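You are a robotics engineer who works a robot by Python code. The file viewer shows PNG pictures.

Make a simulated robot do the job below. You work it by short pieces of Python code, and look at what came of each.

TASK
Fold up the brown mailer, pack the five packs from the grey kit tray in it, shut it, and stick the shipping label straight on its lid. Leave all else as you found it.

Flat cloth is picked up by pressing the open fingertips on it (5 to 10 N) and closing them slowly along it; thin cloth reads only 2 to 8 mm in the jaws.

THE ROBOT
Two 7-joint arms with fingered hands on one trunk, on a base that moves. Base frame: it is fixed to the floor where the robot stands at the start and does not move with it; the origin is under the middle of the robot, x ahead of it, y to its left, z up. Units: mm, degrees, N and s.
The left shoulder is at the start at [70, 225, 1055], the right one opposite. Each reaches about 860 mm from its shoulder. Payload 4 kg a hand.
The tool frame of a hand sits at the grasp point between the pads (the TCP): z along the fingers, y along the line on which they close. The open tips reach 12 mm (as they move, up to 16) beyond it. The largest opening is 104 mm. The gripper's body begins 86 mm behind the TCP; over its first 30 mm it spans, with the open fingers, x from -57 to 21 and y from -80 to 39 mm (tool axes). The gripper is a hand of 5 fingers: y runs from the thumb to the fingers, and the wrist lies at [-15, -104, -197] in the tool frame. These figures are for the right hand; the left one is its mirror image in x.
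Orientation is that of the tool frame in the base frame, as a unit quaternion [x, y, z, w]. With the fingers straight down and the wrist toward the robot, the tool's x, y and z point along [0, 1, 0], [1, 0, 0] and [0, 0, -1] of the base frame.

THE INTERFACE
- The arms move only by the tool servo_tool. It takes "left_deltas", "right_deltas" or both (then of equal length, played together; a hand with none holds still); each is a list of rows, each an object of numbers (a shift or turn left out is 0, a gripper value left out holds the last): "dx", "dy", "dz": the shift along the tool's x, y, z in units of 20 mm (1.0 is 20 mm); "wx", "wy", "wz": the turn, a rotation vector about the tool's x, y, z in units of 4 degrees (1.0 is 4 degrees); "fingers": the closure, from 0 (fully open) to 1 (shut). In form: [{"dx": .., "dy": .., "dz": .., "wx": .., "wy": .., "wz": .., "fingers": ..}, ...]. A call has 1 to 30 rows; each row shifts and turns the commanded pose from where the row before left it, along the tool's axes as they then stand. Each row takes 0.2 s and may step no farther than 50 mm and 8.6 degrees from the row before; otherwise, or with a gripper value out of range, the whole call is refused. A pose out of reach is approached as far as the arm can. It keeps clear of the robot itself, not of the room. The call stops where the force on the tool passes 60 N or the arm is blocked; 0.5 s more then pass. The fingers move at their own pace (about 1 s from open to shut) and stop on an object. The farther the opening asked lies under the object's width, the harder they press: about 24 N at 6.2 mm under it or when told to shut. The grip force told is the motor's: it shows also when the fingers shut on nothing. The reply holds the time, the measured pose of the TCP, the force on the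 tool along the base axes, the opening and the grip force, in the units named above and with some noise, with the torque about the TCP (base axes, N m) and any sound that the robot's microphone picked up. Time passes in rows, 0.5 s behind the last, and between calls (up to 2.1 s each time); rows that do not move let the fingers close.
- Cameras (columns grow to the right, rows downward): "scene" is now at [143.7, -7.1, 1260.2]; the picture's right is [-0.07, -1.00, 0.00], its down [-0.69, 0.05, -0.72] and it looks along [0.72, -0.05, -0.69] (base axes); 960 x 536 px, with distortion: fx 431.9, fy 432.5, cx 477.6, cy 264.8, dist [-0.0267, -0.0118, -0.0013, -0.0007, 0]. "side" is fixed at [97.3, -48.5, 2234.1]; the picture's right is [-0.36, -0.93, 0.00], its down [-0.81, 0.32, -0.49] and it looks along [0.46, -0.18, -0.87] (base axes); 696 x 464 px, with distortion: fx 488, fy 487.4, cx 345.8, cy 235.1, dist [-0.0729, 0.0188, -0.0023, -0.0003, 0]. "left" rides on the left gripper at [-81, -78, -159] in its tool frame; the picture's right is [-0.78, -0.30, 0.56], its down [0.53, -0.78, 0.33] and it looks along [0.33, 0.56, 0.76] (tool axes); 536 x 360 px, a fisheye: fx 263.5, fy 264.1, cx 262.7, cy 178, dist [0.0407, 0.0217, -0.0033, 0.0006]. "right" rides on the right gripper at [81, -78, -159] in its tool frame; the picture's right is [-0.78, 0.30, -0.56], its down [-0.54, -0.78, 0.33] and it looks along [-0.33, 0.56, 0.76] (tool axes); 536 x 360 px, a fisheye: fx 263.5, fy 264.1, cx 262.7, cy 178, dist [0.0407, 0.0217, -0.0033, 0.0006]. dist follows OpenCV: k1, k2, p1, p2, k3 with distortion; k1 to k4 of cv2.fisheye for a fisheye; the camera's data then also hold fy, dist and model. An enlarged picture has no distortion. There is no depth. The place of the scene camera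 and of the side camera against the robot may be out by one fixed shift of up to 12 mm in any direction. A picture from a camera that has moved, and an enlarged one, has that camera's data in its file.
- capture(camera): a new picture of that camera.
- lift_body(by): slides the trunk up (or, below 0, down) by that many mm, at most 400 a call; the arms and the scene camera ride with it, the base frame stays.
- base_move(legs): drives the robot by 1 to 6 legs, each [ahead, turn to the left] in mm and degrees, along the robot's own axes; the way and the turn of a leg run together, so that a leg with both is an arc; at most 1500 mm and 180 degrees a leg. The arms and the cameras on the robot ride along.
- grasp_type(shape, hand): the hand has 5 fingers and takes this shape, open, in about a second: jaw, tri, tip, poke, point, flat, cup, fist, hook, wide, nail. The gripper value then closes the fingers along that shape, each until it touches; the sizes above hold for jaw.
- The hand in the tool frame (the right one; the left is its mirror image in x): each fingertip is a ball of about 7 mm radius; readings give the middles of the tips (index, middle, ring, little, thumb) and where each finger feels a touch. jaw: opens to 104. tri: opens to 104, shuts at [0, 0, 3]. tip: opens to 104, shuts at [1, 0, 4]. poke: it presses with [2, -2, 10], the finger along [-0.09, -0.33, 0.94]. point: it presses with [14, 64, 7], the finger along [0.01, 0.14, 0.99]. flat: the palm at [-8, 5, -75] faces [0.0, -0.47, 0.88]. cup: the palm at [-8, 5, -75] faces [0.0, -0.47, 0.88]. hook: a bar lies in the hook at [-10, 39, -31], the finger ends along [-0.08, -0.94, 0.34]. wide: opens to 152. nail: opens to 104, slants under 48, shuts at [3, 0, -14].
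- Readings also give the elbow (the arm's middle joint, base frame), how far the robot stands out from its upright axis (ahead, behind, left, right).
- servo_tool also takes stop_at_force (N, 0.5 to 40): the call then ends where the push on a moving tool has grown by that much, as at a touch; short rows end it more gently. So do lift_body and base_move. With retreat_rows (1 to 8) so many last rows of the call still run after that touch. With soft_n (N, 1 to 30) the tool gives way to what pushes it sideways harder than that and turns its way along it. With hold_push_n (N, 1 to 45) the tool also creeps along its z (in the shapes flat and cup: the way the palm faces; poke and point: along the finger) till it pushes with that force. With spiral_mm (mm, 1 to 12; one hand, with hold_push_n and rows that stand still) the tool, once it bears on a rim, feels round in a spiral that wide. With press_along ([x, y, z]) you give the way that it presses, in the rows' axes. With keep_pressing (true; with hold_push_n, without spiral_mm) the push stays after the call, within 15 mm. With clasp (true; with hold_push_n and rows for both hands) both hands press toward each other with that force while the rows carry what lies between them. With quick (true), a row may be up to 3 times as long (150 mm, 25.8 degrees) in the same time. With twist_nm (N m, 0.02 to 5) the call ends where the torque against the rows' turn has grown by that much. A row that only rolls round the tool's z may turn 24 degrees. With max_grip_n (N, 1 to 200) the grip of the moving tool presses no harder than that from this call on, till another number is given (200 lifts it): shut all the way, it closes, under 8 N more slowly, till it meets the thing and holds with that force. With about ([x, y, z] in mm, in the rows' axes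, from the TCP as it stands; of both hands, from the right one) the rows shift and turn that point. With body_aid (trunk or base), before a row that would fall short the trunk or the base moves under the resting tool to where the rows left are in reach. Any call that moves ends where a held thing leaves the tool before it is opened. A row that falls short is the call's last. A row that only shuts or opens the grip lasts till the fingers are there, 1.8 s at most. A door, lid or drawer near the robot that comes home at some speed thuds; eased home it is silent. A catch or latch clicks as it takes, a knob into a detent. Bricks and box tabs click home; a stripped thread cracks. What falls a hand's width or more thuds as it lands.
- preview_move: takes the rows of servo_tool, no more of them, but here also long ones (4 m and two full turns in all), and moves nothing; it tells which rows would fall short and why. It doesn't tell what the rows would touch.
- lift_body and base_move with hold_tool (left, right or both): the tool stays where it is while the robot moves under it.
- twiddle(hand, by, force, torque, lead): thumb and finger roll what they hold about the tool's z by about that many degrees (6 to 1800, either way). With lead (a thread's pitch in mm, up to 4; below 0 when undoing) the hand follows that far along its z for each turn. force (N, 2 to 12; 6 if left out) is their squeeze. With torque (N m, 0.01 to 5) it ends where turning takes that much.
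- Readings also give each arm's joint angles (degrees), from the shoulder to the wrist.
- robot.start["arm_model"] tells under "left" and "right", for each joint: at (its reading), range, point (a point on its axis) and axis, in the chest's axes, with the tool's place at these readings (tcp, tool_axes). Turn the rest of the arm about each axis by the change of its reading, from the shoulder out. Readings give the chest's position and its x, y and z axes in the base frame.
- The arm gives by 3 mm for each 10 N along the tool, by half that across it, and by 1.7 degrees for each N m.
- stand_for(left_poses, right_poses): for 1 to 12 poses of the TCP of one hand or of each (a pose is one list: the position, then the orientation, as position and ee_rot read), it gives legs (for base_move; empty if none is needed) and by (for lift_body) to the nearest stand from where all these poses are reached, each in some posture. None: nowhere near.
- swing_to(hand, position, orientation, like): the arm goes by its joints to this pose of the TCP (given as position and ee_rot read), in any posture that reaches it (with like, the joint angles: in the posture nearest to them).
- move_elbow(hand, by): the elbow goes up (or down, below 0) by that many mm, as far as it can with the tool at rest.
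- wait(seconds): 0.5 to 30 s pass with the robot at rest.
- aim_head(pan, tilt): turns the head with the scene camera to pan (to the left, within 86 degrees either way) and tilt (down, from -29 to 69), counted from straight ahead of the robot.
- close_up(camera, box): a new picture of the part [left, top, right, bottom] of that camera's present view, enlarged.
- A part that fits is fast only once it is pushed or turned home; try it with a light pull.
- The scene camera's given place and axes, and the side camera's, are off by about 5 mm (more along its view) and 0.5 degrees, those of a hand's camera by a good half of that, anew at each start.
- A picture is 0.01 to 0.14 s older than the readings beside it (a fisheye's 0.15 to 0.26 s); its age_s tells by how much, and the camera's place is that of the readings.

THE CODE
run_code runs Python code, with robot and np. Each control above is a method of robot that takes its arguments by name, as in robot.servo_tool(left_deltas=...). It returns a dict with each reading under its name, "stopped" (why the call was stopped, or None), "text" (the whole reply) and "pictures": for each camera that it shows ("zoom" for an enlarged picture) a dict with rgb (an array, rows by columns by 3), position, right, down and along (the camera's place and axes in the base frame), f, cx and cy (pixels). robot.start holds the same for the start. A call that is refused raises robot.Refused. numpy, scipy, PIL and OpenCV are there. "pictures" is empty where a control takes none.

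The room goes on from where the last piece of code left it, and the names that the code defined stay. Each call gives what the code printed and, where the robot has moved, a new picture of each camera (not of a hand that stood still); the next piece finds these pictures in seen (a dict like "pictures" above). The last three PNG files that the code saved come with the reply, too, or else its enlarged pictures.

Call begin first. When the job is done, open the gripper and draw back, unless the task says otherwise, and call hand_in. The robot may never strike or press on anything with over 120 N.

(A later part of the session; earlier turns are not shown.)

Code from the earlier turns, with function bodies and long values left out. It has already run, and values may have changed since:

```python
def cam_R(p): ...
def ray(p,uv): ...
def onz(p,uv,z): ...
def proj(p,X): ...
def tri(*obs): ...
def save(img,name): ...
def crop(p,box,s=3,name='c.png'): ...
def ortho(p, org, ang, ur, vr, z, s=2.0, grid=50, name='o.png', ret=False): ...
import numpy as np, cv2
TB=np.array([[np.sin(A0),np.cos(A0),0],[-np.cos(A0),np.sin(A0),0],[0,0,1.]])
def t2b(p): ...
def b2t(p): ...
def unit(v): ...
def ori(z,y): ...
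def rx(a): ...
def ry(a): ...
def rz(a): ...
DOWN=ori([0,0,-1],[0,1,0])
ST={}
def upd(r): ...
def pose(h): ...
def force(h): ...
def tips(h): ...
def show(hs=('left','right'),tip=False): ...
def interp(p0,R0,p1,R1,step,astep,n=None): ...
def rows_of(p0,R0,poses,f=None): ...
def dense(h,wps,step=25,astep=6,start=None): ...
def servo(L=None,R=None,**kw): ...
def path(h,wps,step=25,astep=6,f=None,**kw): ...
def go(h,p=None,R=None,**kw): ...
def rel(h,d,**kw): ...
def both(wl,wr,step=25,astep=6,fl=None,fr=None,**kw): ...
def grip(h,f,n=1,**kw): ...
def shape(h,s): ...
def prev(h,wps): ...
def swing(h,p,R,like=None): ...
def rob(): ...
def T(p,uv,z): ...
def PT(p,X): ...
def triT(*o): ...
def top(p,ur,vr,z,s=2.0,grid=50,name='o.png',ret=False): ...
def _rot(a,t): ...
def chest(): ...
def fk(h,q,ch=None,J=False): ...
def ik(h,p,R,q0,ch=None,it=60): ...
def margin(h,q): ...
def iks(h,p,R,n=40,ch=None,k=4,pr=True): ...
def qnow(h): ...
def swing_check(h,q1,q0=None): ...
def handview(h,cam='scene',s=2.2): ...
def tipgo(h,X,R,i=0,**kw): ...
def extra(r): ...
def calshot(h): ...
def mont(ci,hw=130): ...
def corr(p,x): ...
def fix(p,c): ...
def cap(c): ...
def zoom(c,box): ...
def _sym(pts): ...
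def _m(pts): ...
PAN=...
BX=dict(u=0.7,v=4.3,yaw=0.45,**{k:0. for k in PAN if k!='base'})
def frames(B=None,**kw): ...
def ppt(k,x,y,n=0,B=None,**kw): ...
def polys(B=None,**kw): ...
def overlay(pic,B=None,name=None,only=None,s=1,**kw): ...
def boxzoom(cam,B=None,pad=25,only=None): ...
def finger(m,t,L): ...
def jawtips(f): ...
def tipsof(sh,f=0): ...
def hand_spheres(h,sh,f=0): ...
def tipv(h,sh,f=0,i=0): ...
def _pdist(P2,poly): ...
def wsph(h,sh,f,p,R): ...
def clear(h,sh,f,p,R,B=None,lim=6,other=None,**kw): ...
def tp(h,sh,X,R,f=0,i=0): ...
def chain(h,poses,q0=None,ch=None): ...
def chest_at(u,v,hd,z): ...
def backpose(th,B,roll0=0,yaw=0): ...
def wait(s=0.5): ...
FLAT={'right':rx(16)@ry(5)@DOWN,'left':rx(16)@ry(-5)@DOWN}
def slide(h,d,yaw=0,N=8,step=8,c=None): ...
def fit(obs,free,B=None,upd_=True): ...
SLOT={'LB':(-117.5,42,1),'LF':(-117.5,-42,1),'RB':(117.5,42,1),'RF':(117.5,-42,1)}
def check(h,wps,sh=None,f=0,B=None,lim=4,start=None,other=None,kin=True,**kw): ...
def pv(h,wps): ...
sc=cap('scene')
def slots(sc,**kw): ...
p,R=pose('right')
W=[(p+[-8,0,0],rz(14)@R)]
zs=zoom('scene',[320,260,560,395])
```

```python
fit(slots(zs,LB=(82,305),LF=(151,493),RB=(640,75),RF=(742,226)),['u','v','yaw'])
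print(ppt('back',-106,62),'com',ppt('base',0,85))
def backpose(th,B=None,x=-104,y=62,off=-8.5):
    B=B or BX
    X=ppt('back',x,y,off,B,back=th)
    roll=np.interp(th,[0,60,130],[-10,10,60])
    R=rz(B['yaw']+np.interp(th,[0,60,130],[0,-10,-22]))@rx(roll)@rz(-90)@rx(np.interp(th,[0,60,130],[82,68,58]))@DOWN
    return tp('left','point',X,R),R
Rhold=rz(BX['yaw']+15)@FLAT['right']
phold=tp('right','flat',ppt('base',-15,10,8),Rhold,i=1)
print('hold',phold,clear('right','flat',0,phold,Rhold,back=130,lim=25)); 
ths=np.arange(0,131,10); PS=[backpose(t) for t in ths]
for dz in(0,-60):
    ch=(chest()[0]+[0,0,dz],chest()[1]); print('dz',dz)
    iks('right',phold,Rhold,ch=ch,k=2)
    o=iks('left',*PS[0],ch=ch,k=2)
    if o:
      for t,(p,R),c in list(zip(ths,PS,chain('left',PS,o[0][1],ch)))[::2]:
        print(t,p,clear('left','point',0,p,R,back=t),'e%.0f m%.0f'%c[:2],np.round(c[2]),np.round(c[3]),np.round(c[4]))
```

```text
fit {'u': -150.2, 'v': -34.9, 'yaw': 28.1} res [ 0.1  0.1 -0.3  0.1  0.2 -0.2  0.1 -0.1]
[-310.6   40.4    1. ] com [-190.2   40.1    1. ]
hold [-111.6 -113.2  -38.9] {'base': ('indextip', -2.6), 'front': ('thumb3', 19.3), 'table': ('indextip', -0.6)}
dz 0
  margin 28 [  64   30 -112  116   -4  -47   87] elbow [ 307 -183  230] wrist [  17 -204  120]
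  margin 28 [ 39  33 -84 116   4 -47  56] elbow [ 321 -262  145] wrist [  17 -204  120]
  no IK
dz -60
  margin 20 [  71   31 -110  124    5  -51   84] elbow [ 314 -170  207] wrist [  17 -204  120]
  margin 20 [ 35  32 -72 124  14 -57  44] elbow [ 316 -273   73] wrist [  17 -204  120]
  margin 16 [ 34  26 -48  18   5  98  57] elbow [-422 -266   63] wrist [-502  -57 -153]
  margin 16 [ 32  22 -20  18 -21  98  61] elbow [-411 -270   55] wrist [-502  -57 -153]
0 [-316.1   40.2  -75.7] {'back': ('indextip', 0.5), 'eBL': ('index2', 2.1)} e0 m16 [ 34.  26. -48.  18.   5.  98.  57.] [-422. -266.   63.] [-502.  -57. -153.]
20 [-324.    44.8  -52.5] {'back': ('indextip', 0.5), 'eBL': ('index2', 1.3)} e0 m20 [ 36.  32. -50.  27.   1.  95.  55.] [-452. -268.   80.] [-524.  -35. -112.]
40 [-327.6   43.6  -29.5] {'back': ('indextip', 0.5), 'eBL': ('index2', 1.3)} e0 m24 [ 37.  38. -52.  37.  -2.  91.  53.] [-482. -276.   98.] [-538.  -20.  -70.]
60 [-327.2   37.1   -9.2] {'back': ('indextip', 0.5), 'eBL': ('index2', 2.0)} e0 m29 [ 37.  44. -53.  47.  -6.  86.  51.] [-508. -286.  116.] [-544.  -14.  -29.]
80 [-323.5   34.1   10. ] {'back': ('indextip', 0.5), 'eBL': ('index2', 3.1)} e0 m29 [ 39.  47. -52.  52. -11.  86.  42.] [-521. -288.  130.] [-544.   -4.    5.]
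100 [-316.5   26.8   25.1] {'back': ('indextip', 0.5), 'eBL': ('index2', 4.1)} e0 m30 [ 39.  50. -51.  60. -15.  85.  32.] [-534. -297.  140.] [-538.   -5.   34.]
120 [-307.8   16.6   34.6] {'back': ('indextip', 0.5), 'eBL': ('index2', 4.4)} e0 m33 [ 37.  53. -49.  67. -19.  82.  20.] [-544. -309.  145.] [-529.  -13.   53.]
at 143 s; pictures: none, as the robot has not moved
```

```python
servo(R=[{'fingers':f} for f in (0.9,0.75,0.6,0.45,0.4)]+[{}]*2)
p,R=pose('right')
W=[(p+[25,-60,0],R),(p+[40,-60,60],rz(60)@rx(60)@DOWN),([-40,-160,150],Rhold)]
w=check('right',W,f=0.4,lim=8); ok=pv('right',W)
assert ok and all(v[1]>2 for v in w.values())
path('right',W); shape('right','flat')
rel('right',[0,20,60]); go('left',[-480,-80,260],rz(-45)@rx(25)@DOWN)
upd(robot.lift_body(by=-100)); show()
zs=zoom('scene',[280,200,580,390]); overlay(zs,name='ov.png')
```

```text
>> left_mean force: [-0.12, 0.05, -0.14] | right_mean force: [0.01, 0.06, -0.13]
check right 24 {'front': ('palm', 7.5, 0), 'eFR': ('palm', 5.0, 0)} ik err 22 margin 0
  preview: right hand would fall short: row 5 (row 5: joint 4 at its end (1 is at the shoulder); short by 49.0 mm and 23.0 degrees; the last pose is in reach with the trunk moved by 100.0 mm; with body_aid the robot looks for a place from which the rows are in reach)
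Traceback (most recent call last):
  File "code30", line 6, in <module>
    assert ok and all(v[1]>2 for v in w.values())
           ^^^^^^^^^^^^^^^^^^^^^^^^^^^^^^^^^^^^^^
AssertionError
at 146 s; pictures: scene, right, side
```

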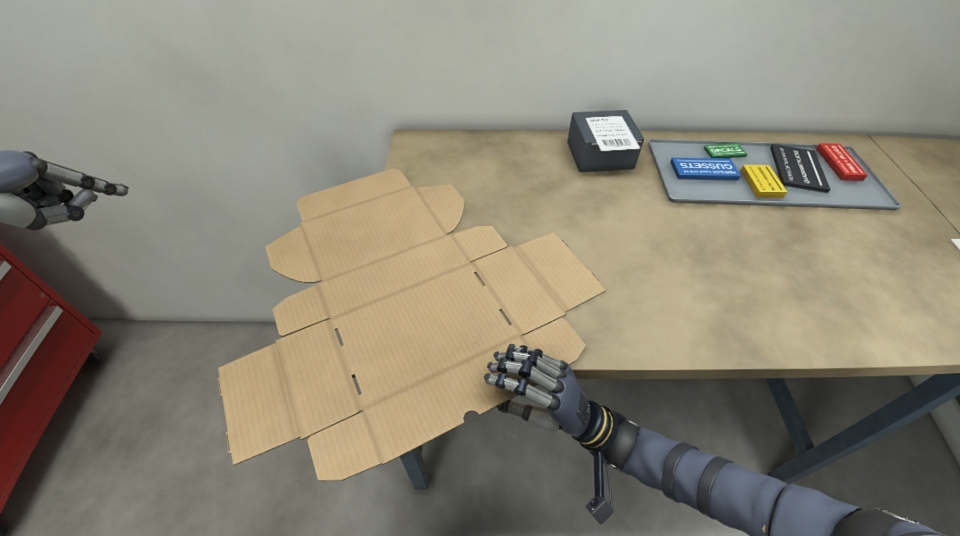

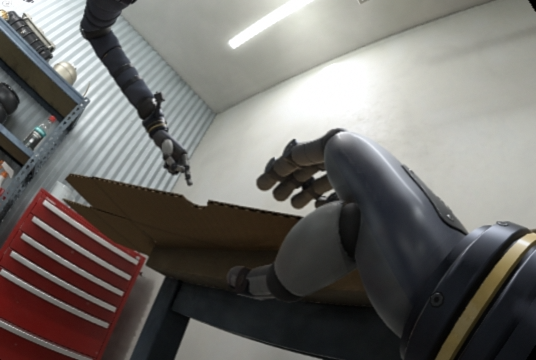

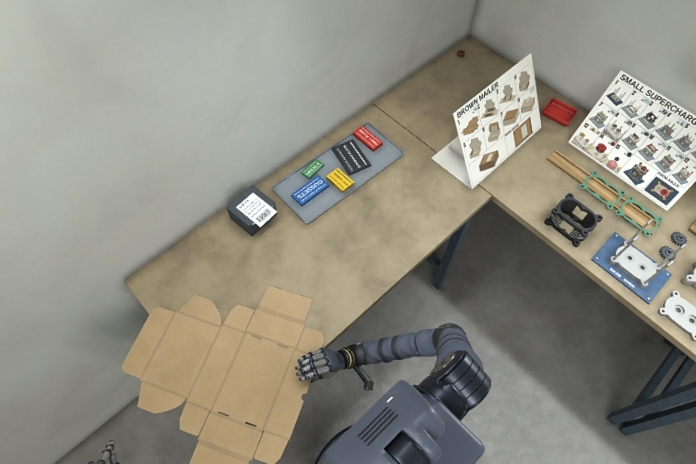

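```python
p,R=pose('right')
W=[(p+[25,-60,0],R),(p+[10,-50,60],rz(65)@rx(60)@DOWN),([-70,-70,90],Rhold)]
w=check('right',W,f=0.4,lim=8); ok=pv('right',W)
assert ok and all(v[1]>2 for v in w.values())
path('right',W); shape('right','flat')
go('left',[-480,-80,240],rz(-45)@rx(25)@DOWN)
r=upd(robot.lift_body(by=-100,hold_tool='right')); extra(r); show()
zs=zoom('scene',[240,200,600,430]); overlay(zs,name='ov.png')
```

```text
check right 26 {'front': ('palm', 7.5, 0), 'eFR': ('palm', 5.0, 0)} ik err 0 margin 12
  preview: every row is in reach
L p [-481.3  -80.8  139.1] z [ 29  30 -91] y [64 64 42] F [-0.4 -0.   0.8] open 0.1 grip 0.0 point q [ 57 106 -64 108 155 -44 -72] elb [-613 -501  317]
R p [-72.6 -69.   90.3] z [-24  15 -96] y [-66  70  28] F [ 0.  -0.5 -0.4] open 96.2 grip 0.1 flat q [ 42  25 -42 131  41 -82  28] elb [ 284 -233   50]
at 155 s; pictures: scene, right, left, side, ov.png
```

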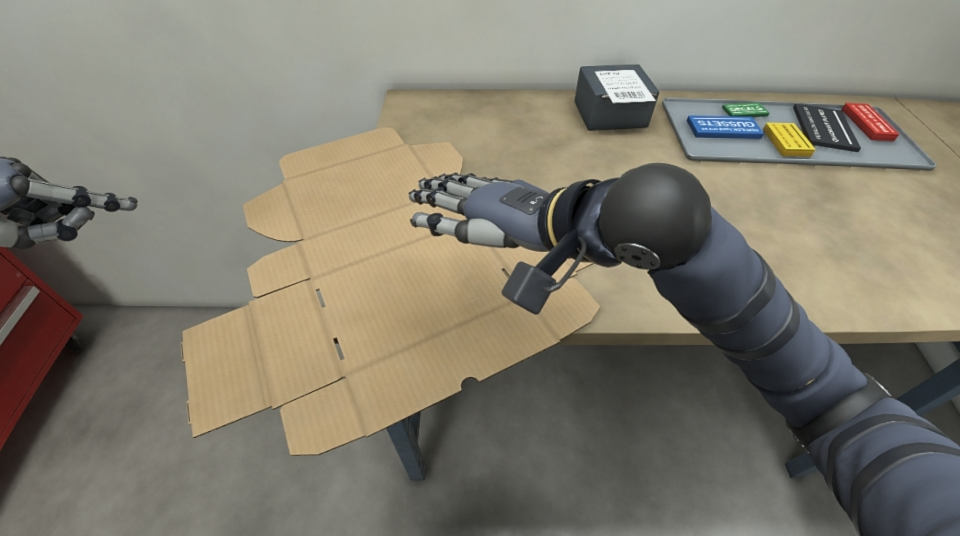

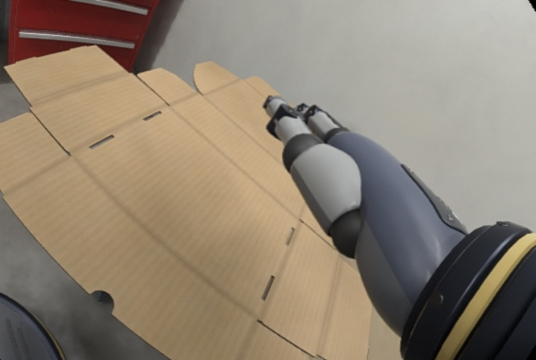

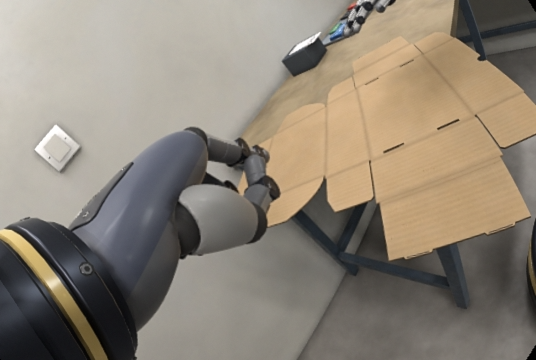

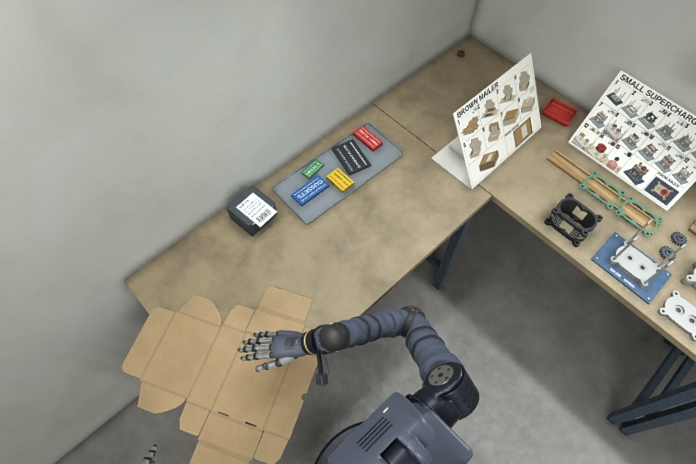

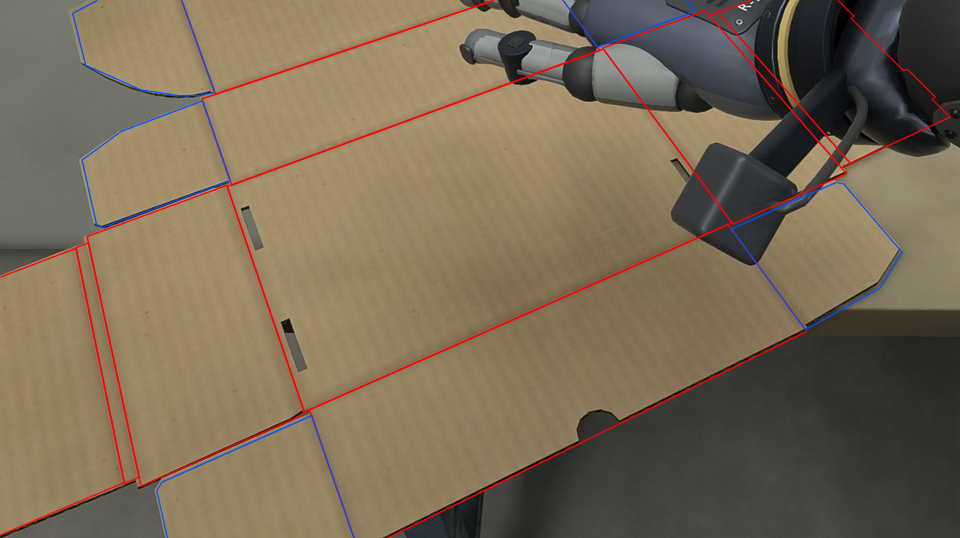

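```python
def drive_to(u,v,hd=0,rev=None):
    u0,v0,h0=rob(); d=np.hypot(u-u0,v-v0); a=np.degrees(np.arctan2(-(u-u0),v-v0)); w=lambda x:(x+180)%360-180
    if rev is None: rev=abs(w(a-h0))>100
    if rev: a=w(a+180); d=-d
    r=upd(robot.base_move(legs=[[0,float(w(a-h0))],[float(d),0],[0,float(w(hd-a))]])); extra(r)
    if r['stopped']: print('STOPPED',r['stopped']); return r
    e=w(hd-rob()[2])
    if abs(e)>1: r=upd(robot.base_move(legs=[[0,float(e)]]))
    print('robot',rob()); return r
drive_to(-205,-505,0,rev=False); show()
def armclear(pts,B=None,lim=40,**kw):
    s=np.linspace(0,1,9); C=np.r_[pts[5]+np.outer(s,pts[3]-pts[5]),pts[3]+np.outer(s,pts[1]-pts[3])]; r=np.r_[np.interp(s,[0,.5,1],[42,45,58]),np.full(9,58)]; out={}
    for k,(o,Q) in frames(B,**kw).items():
        L=(C-o)@Q; d=np.hypot(_pdist(L[:,:2],PAN[k][3]),L[:,2])-r-1
        if d.min()<lim: out[k]=round(float(d.min()))
    q=np.maximum(np.c_[-266-C[:,0],-103-C[:,1],np.maximum(C[:,2],-80-C[:,2])],0); d=np.linalg.norm(q,axis=1)-r
    if d.min()<lim: out['table']=round(float(d.min()))
    return out
PS=[backpose(t,x=-98) for t in ths]
o=iks('left',*PS[0],k=3)
for t,(p,R),c in list(zip(ths,PS,chain('left',PS,o[0][1])))[::2]:
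    print(t,p,clear('left','point',0,p,R,back=t,lim=40),'e%.0f m%.0f'%c[:2],np.round(c[2]),armclear(fk('left',c[2])[2],back=t,lim=80))
iks('right',phold,Rhold,k=2);
```

```text
>> stops so far: 1
STOPPED stopped in leg 1: the robot was blocked (the scanner: something stands in an arm's way); the commanded pose is now the measured one
L p [-599.  -237.6  138.2] z [ 18  38 -91] y [40 81 42] F [ 0.3 -0.   0.3] open 0.1 grip 0.1 point q [ 57 106 -64 108 155 -44 -72] elb [-587 -682  319]
R p [-214.5  -94.4   89.5] z [-28   6 -96] y [-85  45  28] F [ 0.2  0.3 -0.3] open 96.2 grip 0.1 flat q [ 42  25 -42 131  41 -82  28] elb [ 177 -133   52]
  no IK
Traceback (most recent call last):
  File "code32", line 22, in <module>
    for t,(p,R),c in list(zip(ths,PS,chain('left',PS,o[0][1])))[::2]:
                                                     ~^^^
IndexError: list index out of range
at 160 s; pictures: scene, right, left, side
```

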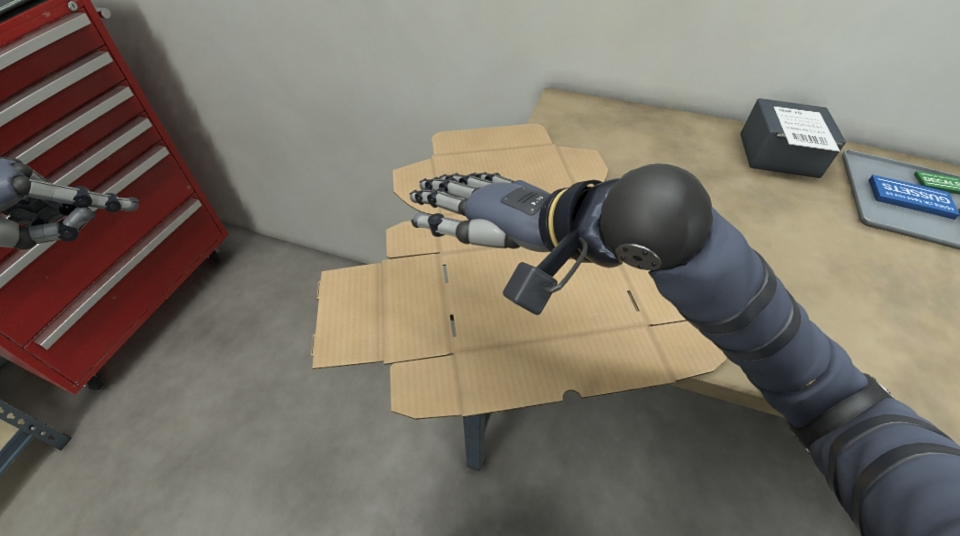

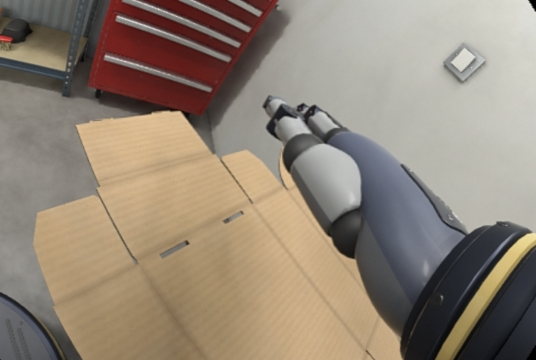

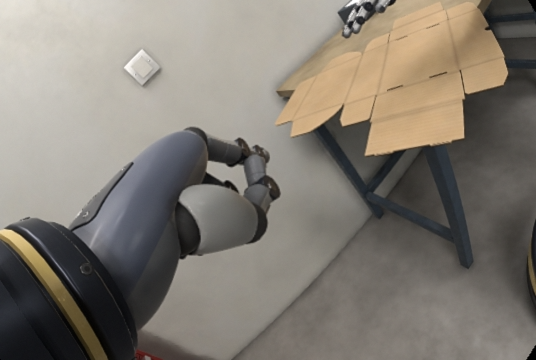

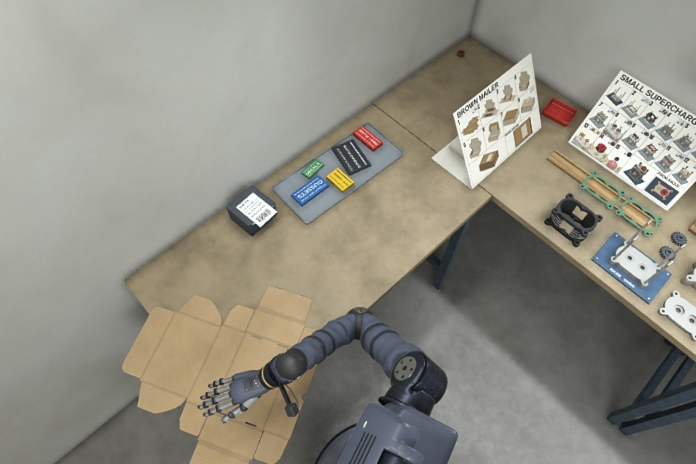

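```python
r=upd(robot.lift_body(by=130)); extra(r); print(rob())
drive_to(-205,-505,0,rev=False); show()
ch=(chest()[0]+[0,0,-130],chest()[1]); print(ch[0])
PS=[backpose(t,x=-98) for t in ths]
o=iks('left',*PS[0],k=3,ch=ch)
for t,(p,R),c in list(zip(ths,PS,chain('left',PS,o[0][1],ch)))[::2]:
    print(t,p,clear('left','point',0,p,R,back=t,lim=40),'e%.0f m%.0f'%c[:2],np.round(c[2]),armclear(fk('left',c[2],ch)[2],back=t,lim=80))
iks('right',phold,Rhold,k=2,ch=ch);
```

```text
>> stops so far: 1
[ -68.4 -514.3   18.9]
  >> stops so far: 1
robot [-202.7 -505.9   -0.2]
L p [-616.   -68.6  268.4] z [ 30  30 -91] y [64 64 42] F [-0.3  0.6  0.1] open 0.1 grip 0.0 point q [ 56 106 -63 108 155 -44 -72] elb [-748 -493  450]
R p [-207.1  -59.9  219.5] z [-24  15 -96] y [-66  70  28] F [ 0.1 -0.3  0.1] open 96.2 grip 0.1 flat q [ 42  25 -42 131  41 -83  28] elb [ 152 -221  181]
[-202.8 -505.5  267.9]
  margin 49 [ 25  32 -54  61  14  66  43] elbow [-588 -302   12] wrist [-497  -55 -153]
  margin 49 [ 26  32 -56  61  16  66  42] elbow [-590 -299   14] wrist [-497  -54 -153]
  margin 48 [ 18  25 -34  61  -6  65  53] elbow [-559 -326  -15] wrist [-497  -54 -153]
0 [-310.8   43.   -75.7] {'back': ('indextip', 0.5), 'eBL': ('index2', 3.4), 'lid': ('index3', 10.3), 'dL': ('index2', 12.2), 'table': ('indextip', 30.5)} e0 m49 [ 25.  32. -54.  61.  14.  66.  43.] {}
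20 [-318.7   47.7  -52.5] {'back': ('indextip', 0.5), 'eBL': ('index2', 2.4), 'lid': ('index2', 9.2), 'dL': ('index2', 10.9), 'table': ('indextip', 32.8)} e0 m51 [ 30.  37. -56.  65.  10.  64.  44.] {}
40 [-322.3   46.5  -29.5] {'back': ('indextip', 0.5), 'eBL': ('index2', 2.3), 'lid': ('index2', 8.2), 'dL': ('index2', 9.8)} e0 m54 [ 34.  41. -58.  70.   5.  61.  46.] {}
60 [-321.9   39.9   -9.2] {'back': ('indextip', 0.5), 'eBL': ('index2', 3.2), 'lid': ('index2', 7.8), 'dL': ('index2', 9.4), 'oL': ('thumb2', 37.4), 'iL': ('camera', 30.3)} e0 m57 [ 37.  46. -60.  76.   0.  58.  46.] {}
80 [-318.2   36.9   10. ] {'back': ('indextip', 0.5), 'eBL': ('index2', 4.7), 'lid': ('index2', 8.6), 'dL': ('index2', 10.1), 'oL': ('thumb2', 36.4), 'iL': ('camera', 32.4)} e0 m56 [ 41.  47. -60.  79.  -6.  59.  40.] {}
100 [-311.2   29.6   25.1] {'base': ('thumb3', 39.5), 'back': ('indextip', 0.5), 'eBL': ('index2', 5.5), 'lid': ('index2', 9.8), 'dL': ('index2', 11.2), 'oL': ('thumb2', 33.6), 'iL': ('camera', 34.4)} e0 m57 [ 42.  49. -60.  84. -12.  58.  33.] {}
120 [-302.5   19.4   34.6] {'base': ('thumb2', 34.3), 'back': ('indextip', 0.5), 'eBL': ('index2', 5.8), 'lid': ('indextip', 10.5), 'dL': ('index2', 12.5), 'oL': ('thumb2', 28.4), 'iL': ('camera', 36.5)} e0 m55 [ 42.  50. -59.  89. -18.  56.  24.] {}
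  margin 8 [  82   60 -117  136    8  -34   75] elbow [ 301 -261  233] wrist [  17 -204  120]
  margin 8 [ 37  61 -67 136  29 -42  40] elbow [ 303 -325  133] wrist [  17 -204  120]
at 170 s; pictures: scene, right, left, side
```

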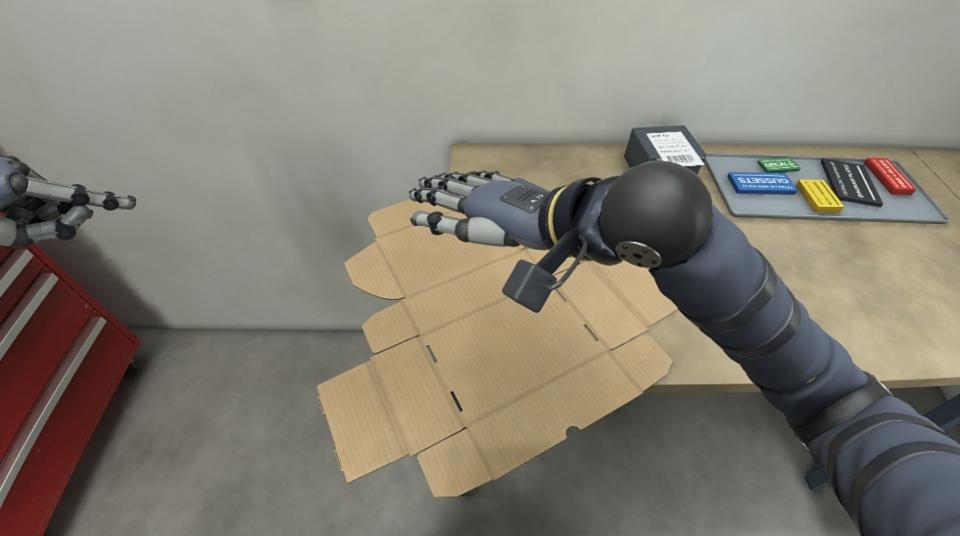

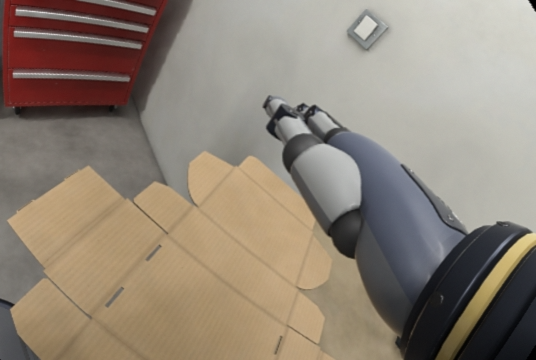

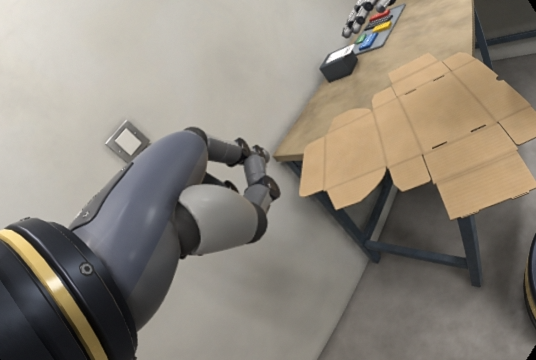

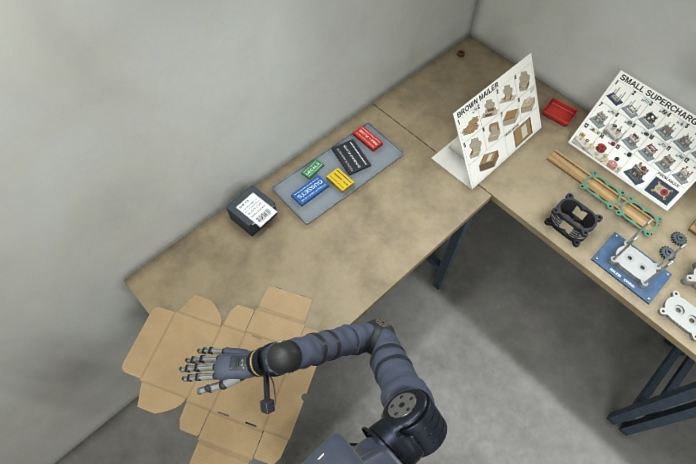

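```python
def smart_swing(h,p,R,pref=None):
    o=[x for x in iks(h,p,R,n=40,pr=False) if x[1][1]<85 and x[0]>12]
    sc_=[(swing_check(h,x[1]),x) for x in o]
    sc_=[s for s in sc_ if s[0][0]<170 and s[0][1]<40]
    sc_.sort(key=lambda s:-min(s[1][0],35)+0.05*np.abs(s[1][1]-qnow(h)).sum()+(0 if pref is None else 0.1*np.abs(s[1][1]-pref).sum()))
    for s in sc_[:4]:
        try:
            print('swing',np.round(s[0]),np.round(s[1][1])); return swing(h,p,R,like=s[1][1])
        except robot.Refused as e: print('refused',e)
    print('no swing')
r=upd(robot.lift_body(by=-90))
smart_swing('left',np.array([-560,40,150.]),rz(-45)@rx(55)@DOWN,pref=np.array([45,50,-55,95,50,-20,0])); show('left')
W=[(phold+[0,0,40],Rhold),(phold+[0,0,14],Rhold)]
check('right',W); assert pv('right',W)
path('right',W)
rel('right',[0,0,-20],step=3,stop_at_force=3)
def press(h,N,n=8): return servo(**{h[0].upper():[{}]*n},hold_push_n=N,press_along=(pose(h)[1].T@[0,0,-1]).tolist(),keep_pressing=True)
press('right',15); show('right',True)
```

```text
swing [148.   9. 141.] [ 39.  85. -58.  94.  21.  41.  58.]
  >> stops so far: 1
L p [-559.3   39.   150.7] z [ 58  58 -57] y [40 41 82] F [ 0.   0.6 -0.6] open 0.1 grip 0.1 point q [ 37  85 -56  95  21  40  58] elb [-756 -401  279]
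check right 20 {} ik err 0 margin 7
  preview: every row is in reach
  >> stops so far: 1
  >> right_touch: [-, [-10.9, 105.6, -14.9], [-33.5, 95.5, -19.7], -, -] | stops so far: 1
STOPPED: stopped in row 7 (right hand): the force on the tool changed by as much as was asked; the commanded pose now lies on the row's line, as far along as the tool got
  >> left_mean force: [-0.07, -0.08, -0.04] | right_mean force: [-0.63, -1.77, 9.71] | right_still pressing with: 15 | right_touch: [[11.4, 94.8, -19.7], [-10.9, 105.4, -17.9], [-32.7, 98.0, -23.1], [-56.2, 73.7, -32.2], -] | stops so far: 1
R p [-112.9 -113.7  -46.2] z [-27  18 -94] y [-65  69  32] F [ 1.4 -0.6 11.8] open 96.2 grip 0.0 flat q [  5  49 -39 131  32 -42  14] elb [ 265 -400   82]
   tips [[-177.6, -60.3, 9.9], [-169.4, -35.5, 10.2], [-147.5, -26.1, 9.1], [-113.6, -29.1, 9.1], [-164.8, -112.2, 19.4]]
at 183 s; pictures: scene, right, left, side
```

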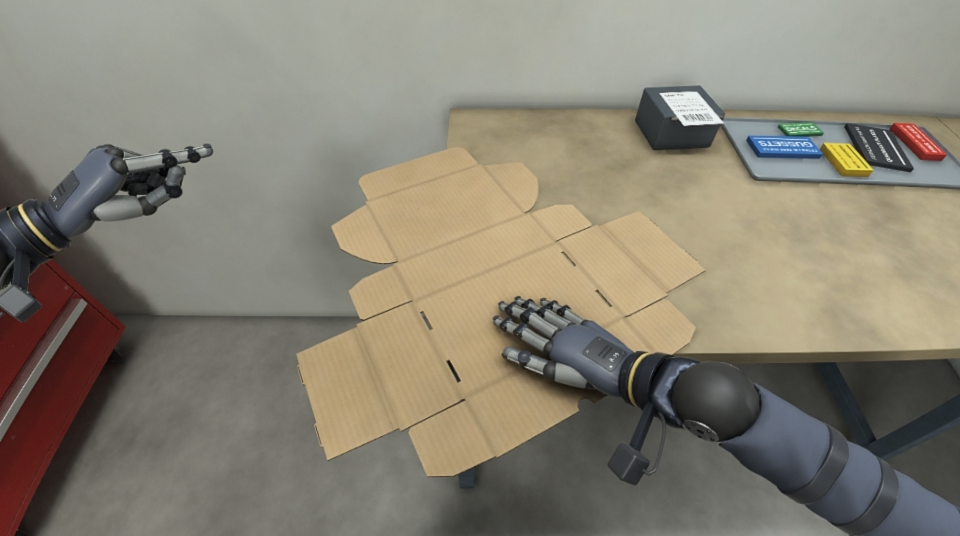

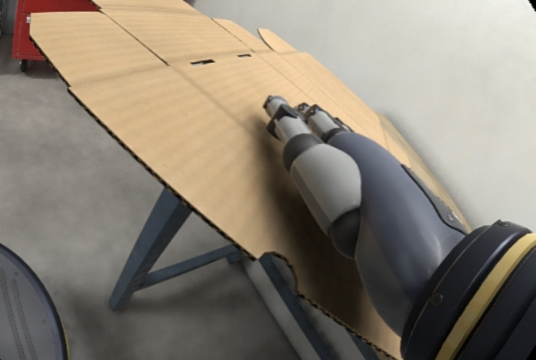

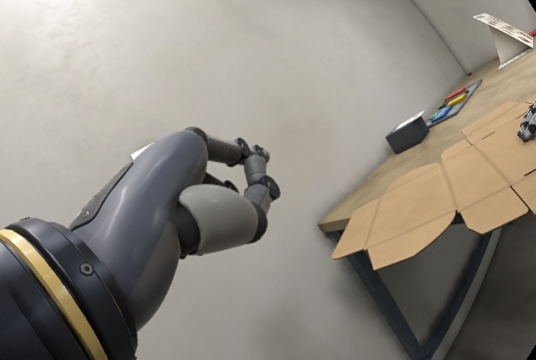

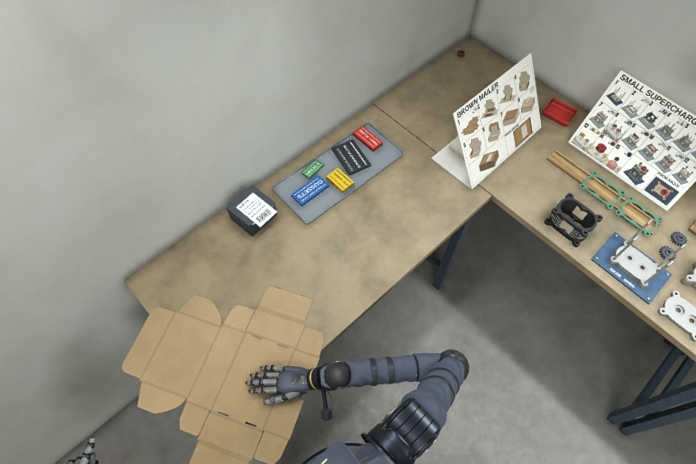

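```python
_k=('stops so far',)
def extra(r):
    known=('t:','left_position','left_ee_rot','left_wrist','left_ft','left_opening','left_finger_force','left_shape','left_fingertips','left_joint','left_elbow','right_position','right_ee_rot','right_wrist','right_ft','right_opening','right_finger_force','right_shape','right_fingertips','right_joint','right_elbow','trunk travel','robot x','stands out','chest ','head pan','left joints allow','right joints allow','stopped in','stops so far','left_mean','right_mean')
    L=[l for l in r['text'].split('\n') if l.strip() and not l.startswith(known)]
    if L and VERB: print('  >>',' | '.join(L))
    elif L:
        L=[l for l in L if '_touch' not in l and 'still pressing' not in l]
        if L: print('  >>',' | '.join(L))
VERB=False
def touch(h):
    for l in ST['last']['text'].split('\n'):
        if l.startswith(h+'_touch'): return l.split(':',1)[1].strip()
    return '-'
def mf(h):
    v=ST['last'].get(h+'_mean force'); return force(h) if v is None else np.array(v)@TB
p0,R0=backpose(0,x=-98); ux=rz(BX['yaw'])@[1,0,0]
W=[(p0-ux*170+[0,0,70],R0),(p0-ux*170+[0,0,-25],R0),(p0+[0,0,-25],R0),(p0+[0,0,-6],R0)]
w=check('left',W,lim=15); assert pv('left',W) and all(v[1]>3 for v in w.values())
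path('left',W); show('left',True)
def arc(h,fn,a0,a1,da=3,hold=3,**kw):
    n=max(1,int(np.ceil(abs(a1-a0)/da))); P=[fn(a) for a in np.linspace(a0,a1,n+1)[1:]]
    p,R=pose(h); P=interp(p,R,*P[0],20,6)+P[1:]
    return servo(**{h[0].upper():rows_of(p,R,P)+[{}]*hold},**kw)
fb=lambda t:backpose(t,x=-98)
a=0
for b in (5,10,20,30,40):
    arc('left',fb,a,b); a=b; n=frames(back=b)['back'][1][:,2]
    print(b,'F',mf('left'),'Fn %.2f'%(mf('left')@n),'hold',mf('right'),touch('left'))
overlay(boxzoom('scene',dict(BX,back=40)),name='ov.png',back=40)
```

```text
check left 49 {'back': ('indextip', 6.5, 48), 'eBL': ('index2', 9.0, 48), 'lid': ('indextip', 13.9, 48)} ik err 0 margin 21
  preview: every row is in reach
L p [-311.1   46.2  -80.9] z [ 88  45 -14] y [ 4 22 97] F [-0.6 -0.5 -0.3] open 0.1 grip 0.0 point q [ 31  26 -66  44  22  77  40] elb [-558 -270   53]
   tips [[-300.0, 48.3, -21.4], [-367.7, 27.4, -81.5], [-378.9, 38.3, -86.1], [-388.2, 46.0, -87.8], [-325.2, 25.5, -44.2]]
5 F [0.1 0.  0.2] Fn 0.23 hold [ 0.1  1.1 16.1] -
10 F [-0.2  0.4 -0.3] Fn -0.35 hold [-0.8  3.  15.6] -
20 F [ 1.1  1.5 -4.7] Fn -4.70 hold [ 0.4 -0.1 16.6] [[-16.1, 67.6, -20.2], -, -, -, -]
30 F [ 0.7  0.3 -6.8] Fn -5.81 hold [ 1.1 -0.6 14.8] [[-15.9, 67.1, -18.9], -, -, -, -]
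40 F [-1.8  1.2 -4.8] Fn -4.94 hold [ 0.4 -0.3 14.9] [[-17.3, 69.9, -3.9], -, -, -, -]
at 196 s; pictures: scene, left, side, ov.png
```

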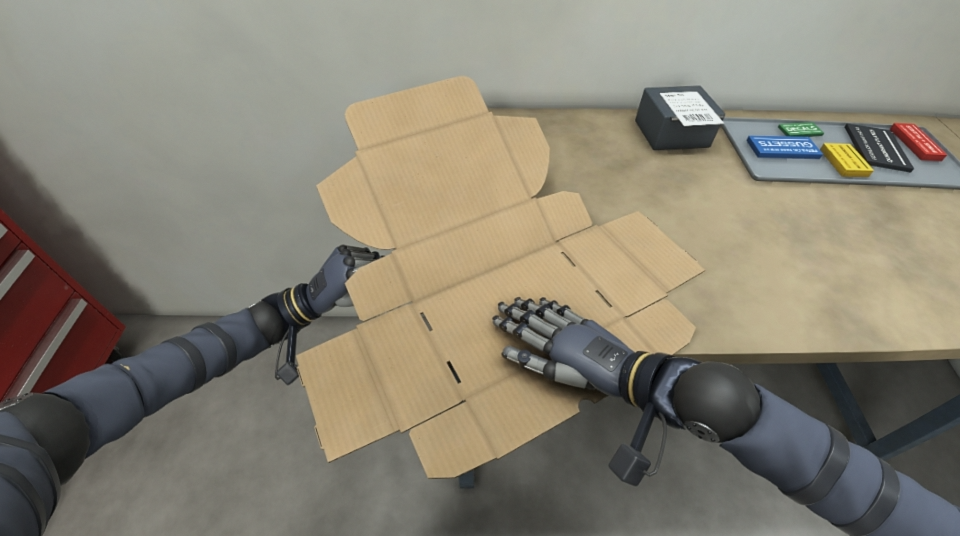

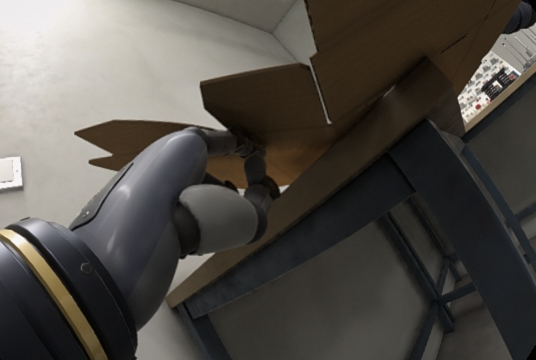

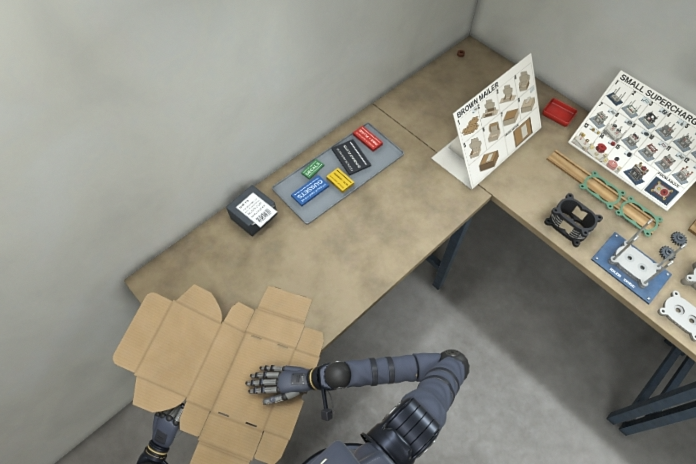

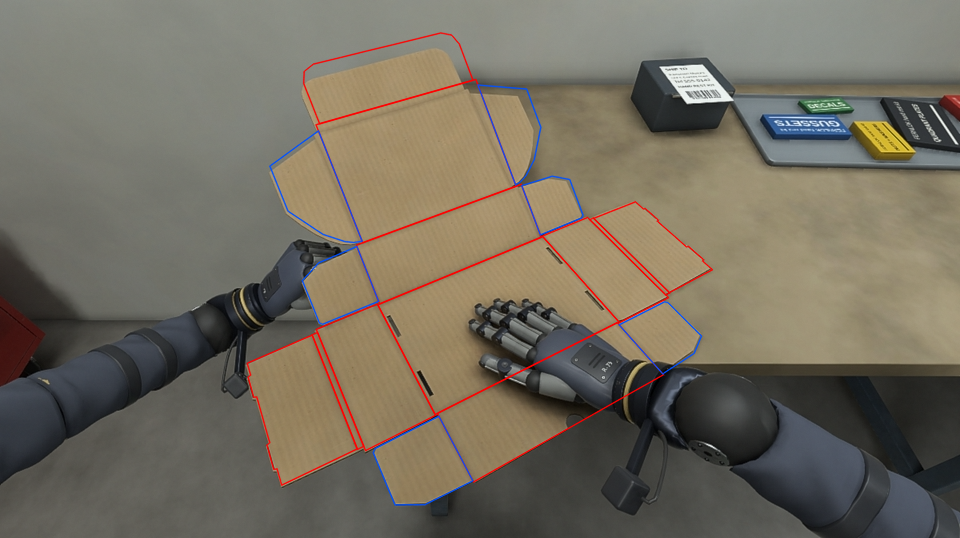

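```python
a=40
for b in (55,70,85,100):
    arc('left',fb,a,b); a=b; n=frames(back=b)['back'][1][:,2]
    print(b,'F',mf('left'),'Fn %.2f'%(mf('left')@n),'hold',mf('right'),touch('left'))
overlay(cap('scene'),name='ov.png',back=100)
for b in (92,84,76,68,60):
    arc('left',fb,a,b); a=b; n=frames(back=b)['back'][1][:,2]
    print(b,'F',mf('left'),'Fn %.2f'%(mf('left')@n),'hold',mf('right'),touch('left'))
    if abs(mf('left')@n)<0.4: break
```

```text
55 F [-2.2  1.8 -4. ] Fn -4.43 hold [ 1.4 -1.2 15.1] [[-17.8, 69.3, -3.0], -, -, -, -]
70 F [-2.2  3.7 -1.5] Fn -4.56 hold [ 0.2 -1.3 15.3] [[-19.1, 69.2, -3.1], -, -, -, -]
85 F [-1.8  3.3 -0. ] Fn -3.73 hold [ 0.6 -1.7 15.2] [[-19.1, 69.5, -2.3], -, -, -, -]
100 F [-2.1  3.   1. ] Fn -3.76 hold [ 0.6 -1.4 14.8] [[-19.4, 69.6, -3.5], -, -, -, -]
92 F [-1.2  1.9  0.7] Fn -2.29 hold [ 0.6 -1.  14.6] [[-19.2, 67.6, -2.8], -, -, -, -]
84 F [-0.4  2.  -0.9] Fn -2.05 hold [-0.  -0.6 15.5] [[-19.8, 67.5, -3.6], -, -, -, -]
76 F [-0.6  0.8 -0.4] Fn -1.10 hold [ 0.  -0.6 15.2] [[-19.4, 69.6, -2.1], -, -, -, -]
68 F [-0.3  0.4 -0.2] Fn -0.53 hold [ 0.5 -0.7 15. ] [[-19.2, 70.0, -3.1], -, -, -, -]
60 F [-0.2  0.3  0.7] Fn 0.07 hold [ 0.2  0.2 15.4] -
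at 212 s; pictures: scene, left, side, ov.png
```

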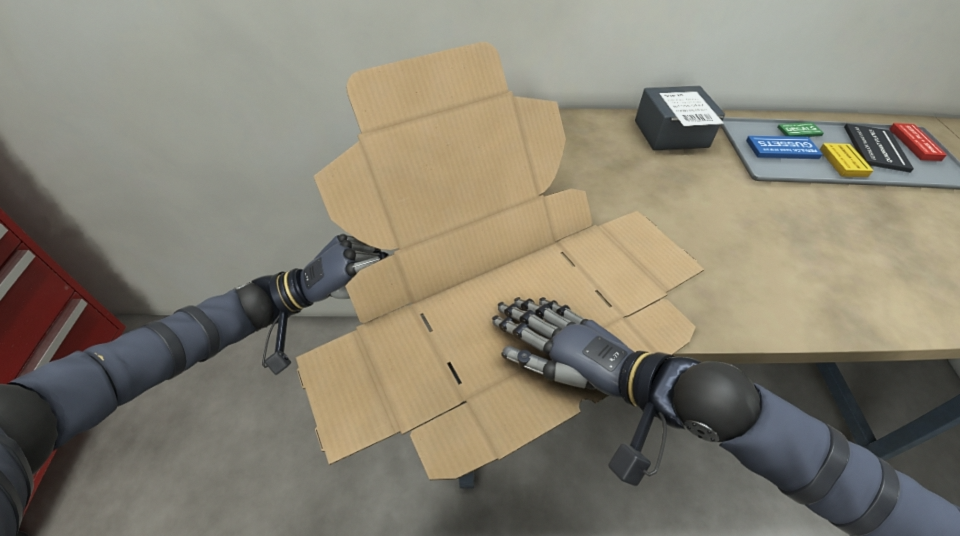

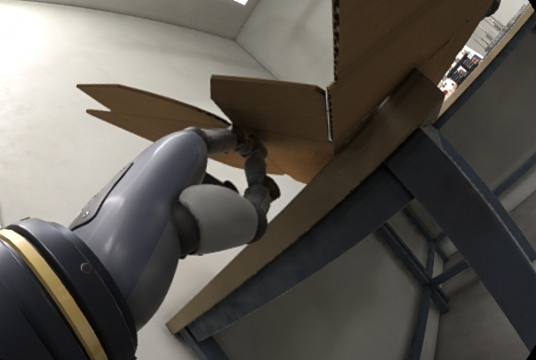

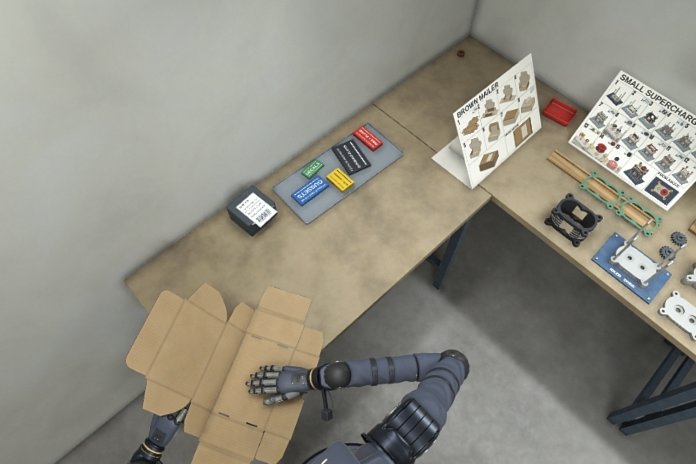

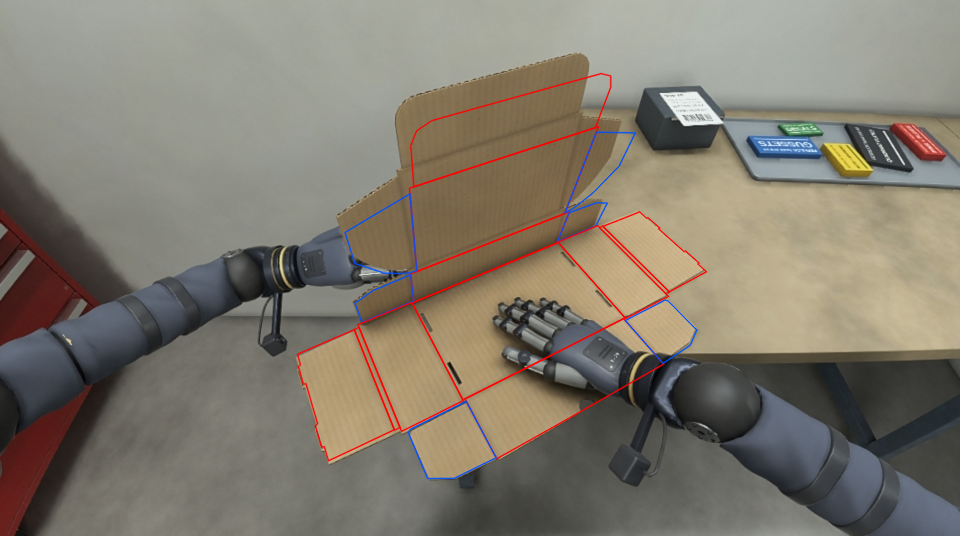

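```python
print(clear('right','flat',0,*pose('right'),back=128,lid=12,lim=40), armclear(fk('right',qnow('right'))[2],back=128,lid=12,lim=80))
a=60
for b in (100,112,120,126):
    arc('left',fb,a,b); a=b; n=frames(back=b)['back'][1][:,2]
    print(b,'F',mf('left'),'Fn %.2f'%(mf('left')@n),'hold',mf('right'),touch('left'))
wait(2); print(mf('left')); save(cap('scene')['rgb'],'over.png')
for b in (110,100,92,84,76):
    arc('left',fb,a,b); a=b; n=frames(back=b)['back'][1][:,2]
    print(b,'F',mf('left'),'Fn %.2f'%(mf('left')@n),'hold',mf('right'),touch('left'))
zs=boxzoom('scene',dict(BX,back=90)); overlay(zs,name='ov.png',back=90)
```

```text
{'base': ('indextip', -3.2), 'front': ('thumb3', 14.4), 'table': ('indextip', -1.2)} {}
100 F [-0.7  3.   1. ] Fn -3.13 hold [ 0.9 -1.6 14.5] [[-18.8, 69.8, -1.9], -, -, -, -]
112 F [-0.5  3.3  1. ] Fn -3.25 hold [-0.  -0.  15.9] [[-18.9, 68.0, -2.1], -, -, -, -]
120 F [-1.6  2.5  2.1] Fn -3.61 hold [ 0.8 -0.2 15.4] [[-18.8, 68.4, 5.1], -, -, -, -]
126 F [-2.5  2.   2.5] Fn -3.87 hold [-0.3  0.5 15.7] [[-18.9, 69.2, 4.8], -, -, -, -]
[-1.5  1.4  2.3]
110 F [-0.5  0.5  0.6] Fn -0.81 hold [ 0.2 -0.2 15.2] [[-20.1, 69.7, -2.9], -, -, -, -]
100 F [-0.4  0.2 -0.1] Fn -0.31 hold [ 0.3 -0.1 14.9] [[-17.7, 69.0, -3.4], -, -, -, -]
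92 F [-0.4 -0.4  0.2] Fn 0.12 hold [-0.2  0.2 15.5] -
84 F [ 0.  -0.  -0.4] Fn 0.00 hold [ 0.1 -0.2 15.5] -
76 F [ 0.2 -0.1  0.1] Fn 0.15 hold [ 0.5 -0.5 15.2] -
at 231 s; pictures: scene, left, side, over.png, ov.png
```

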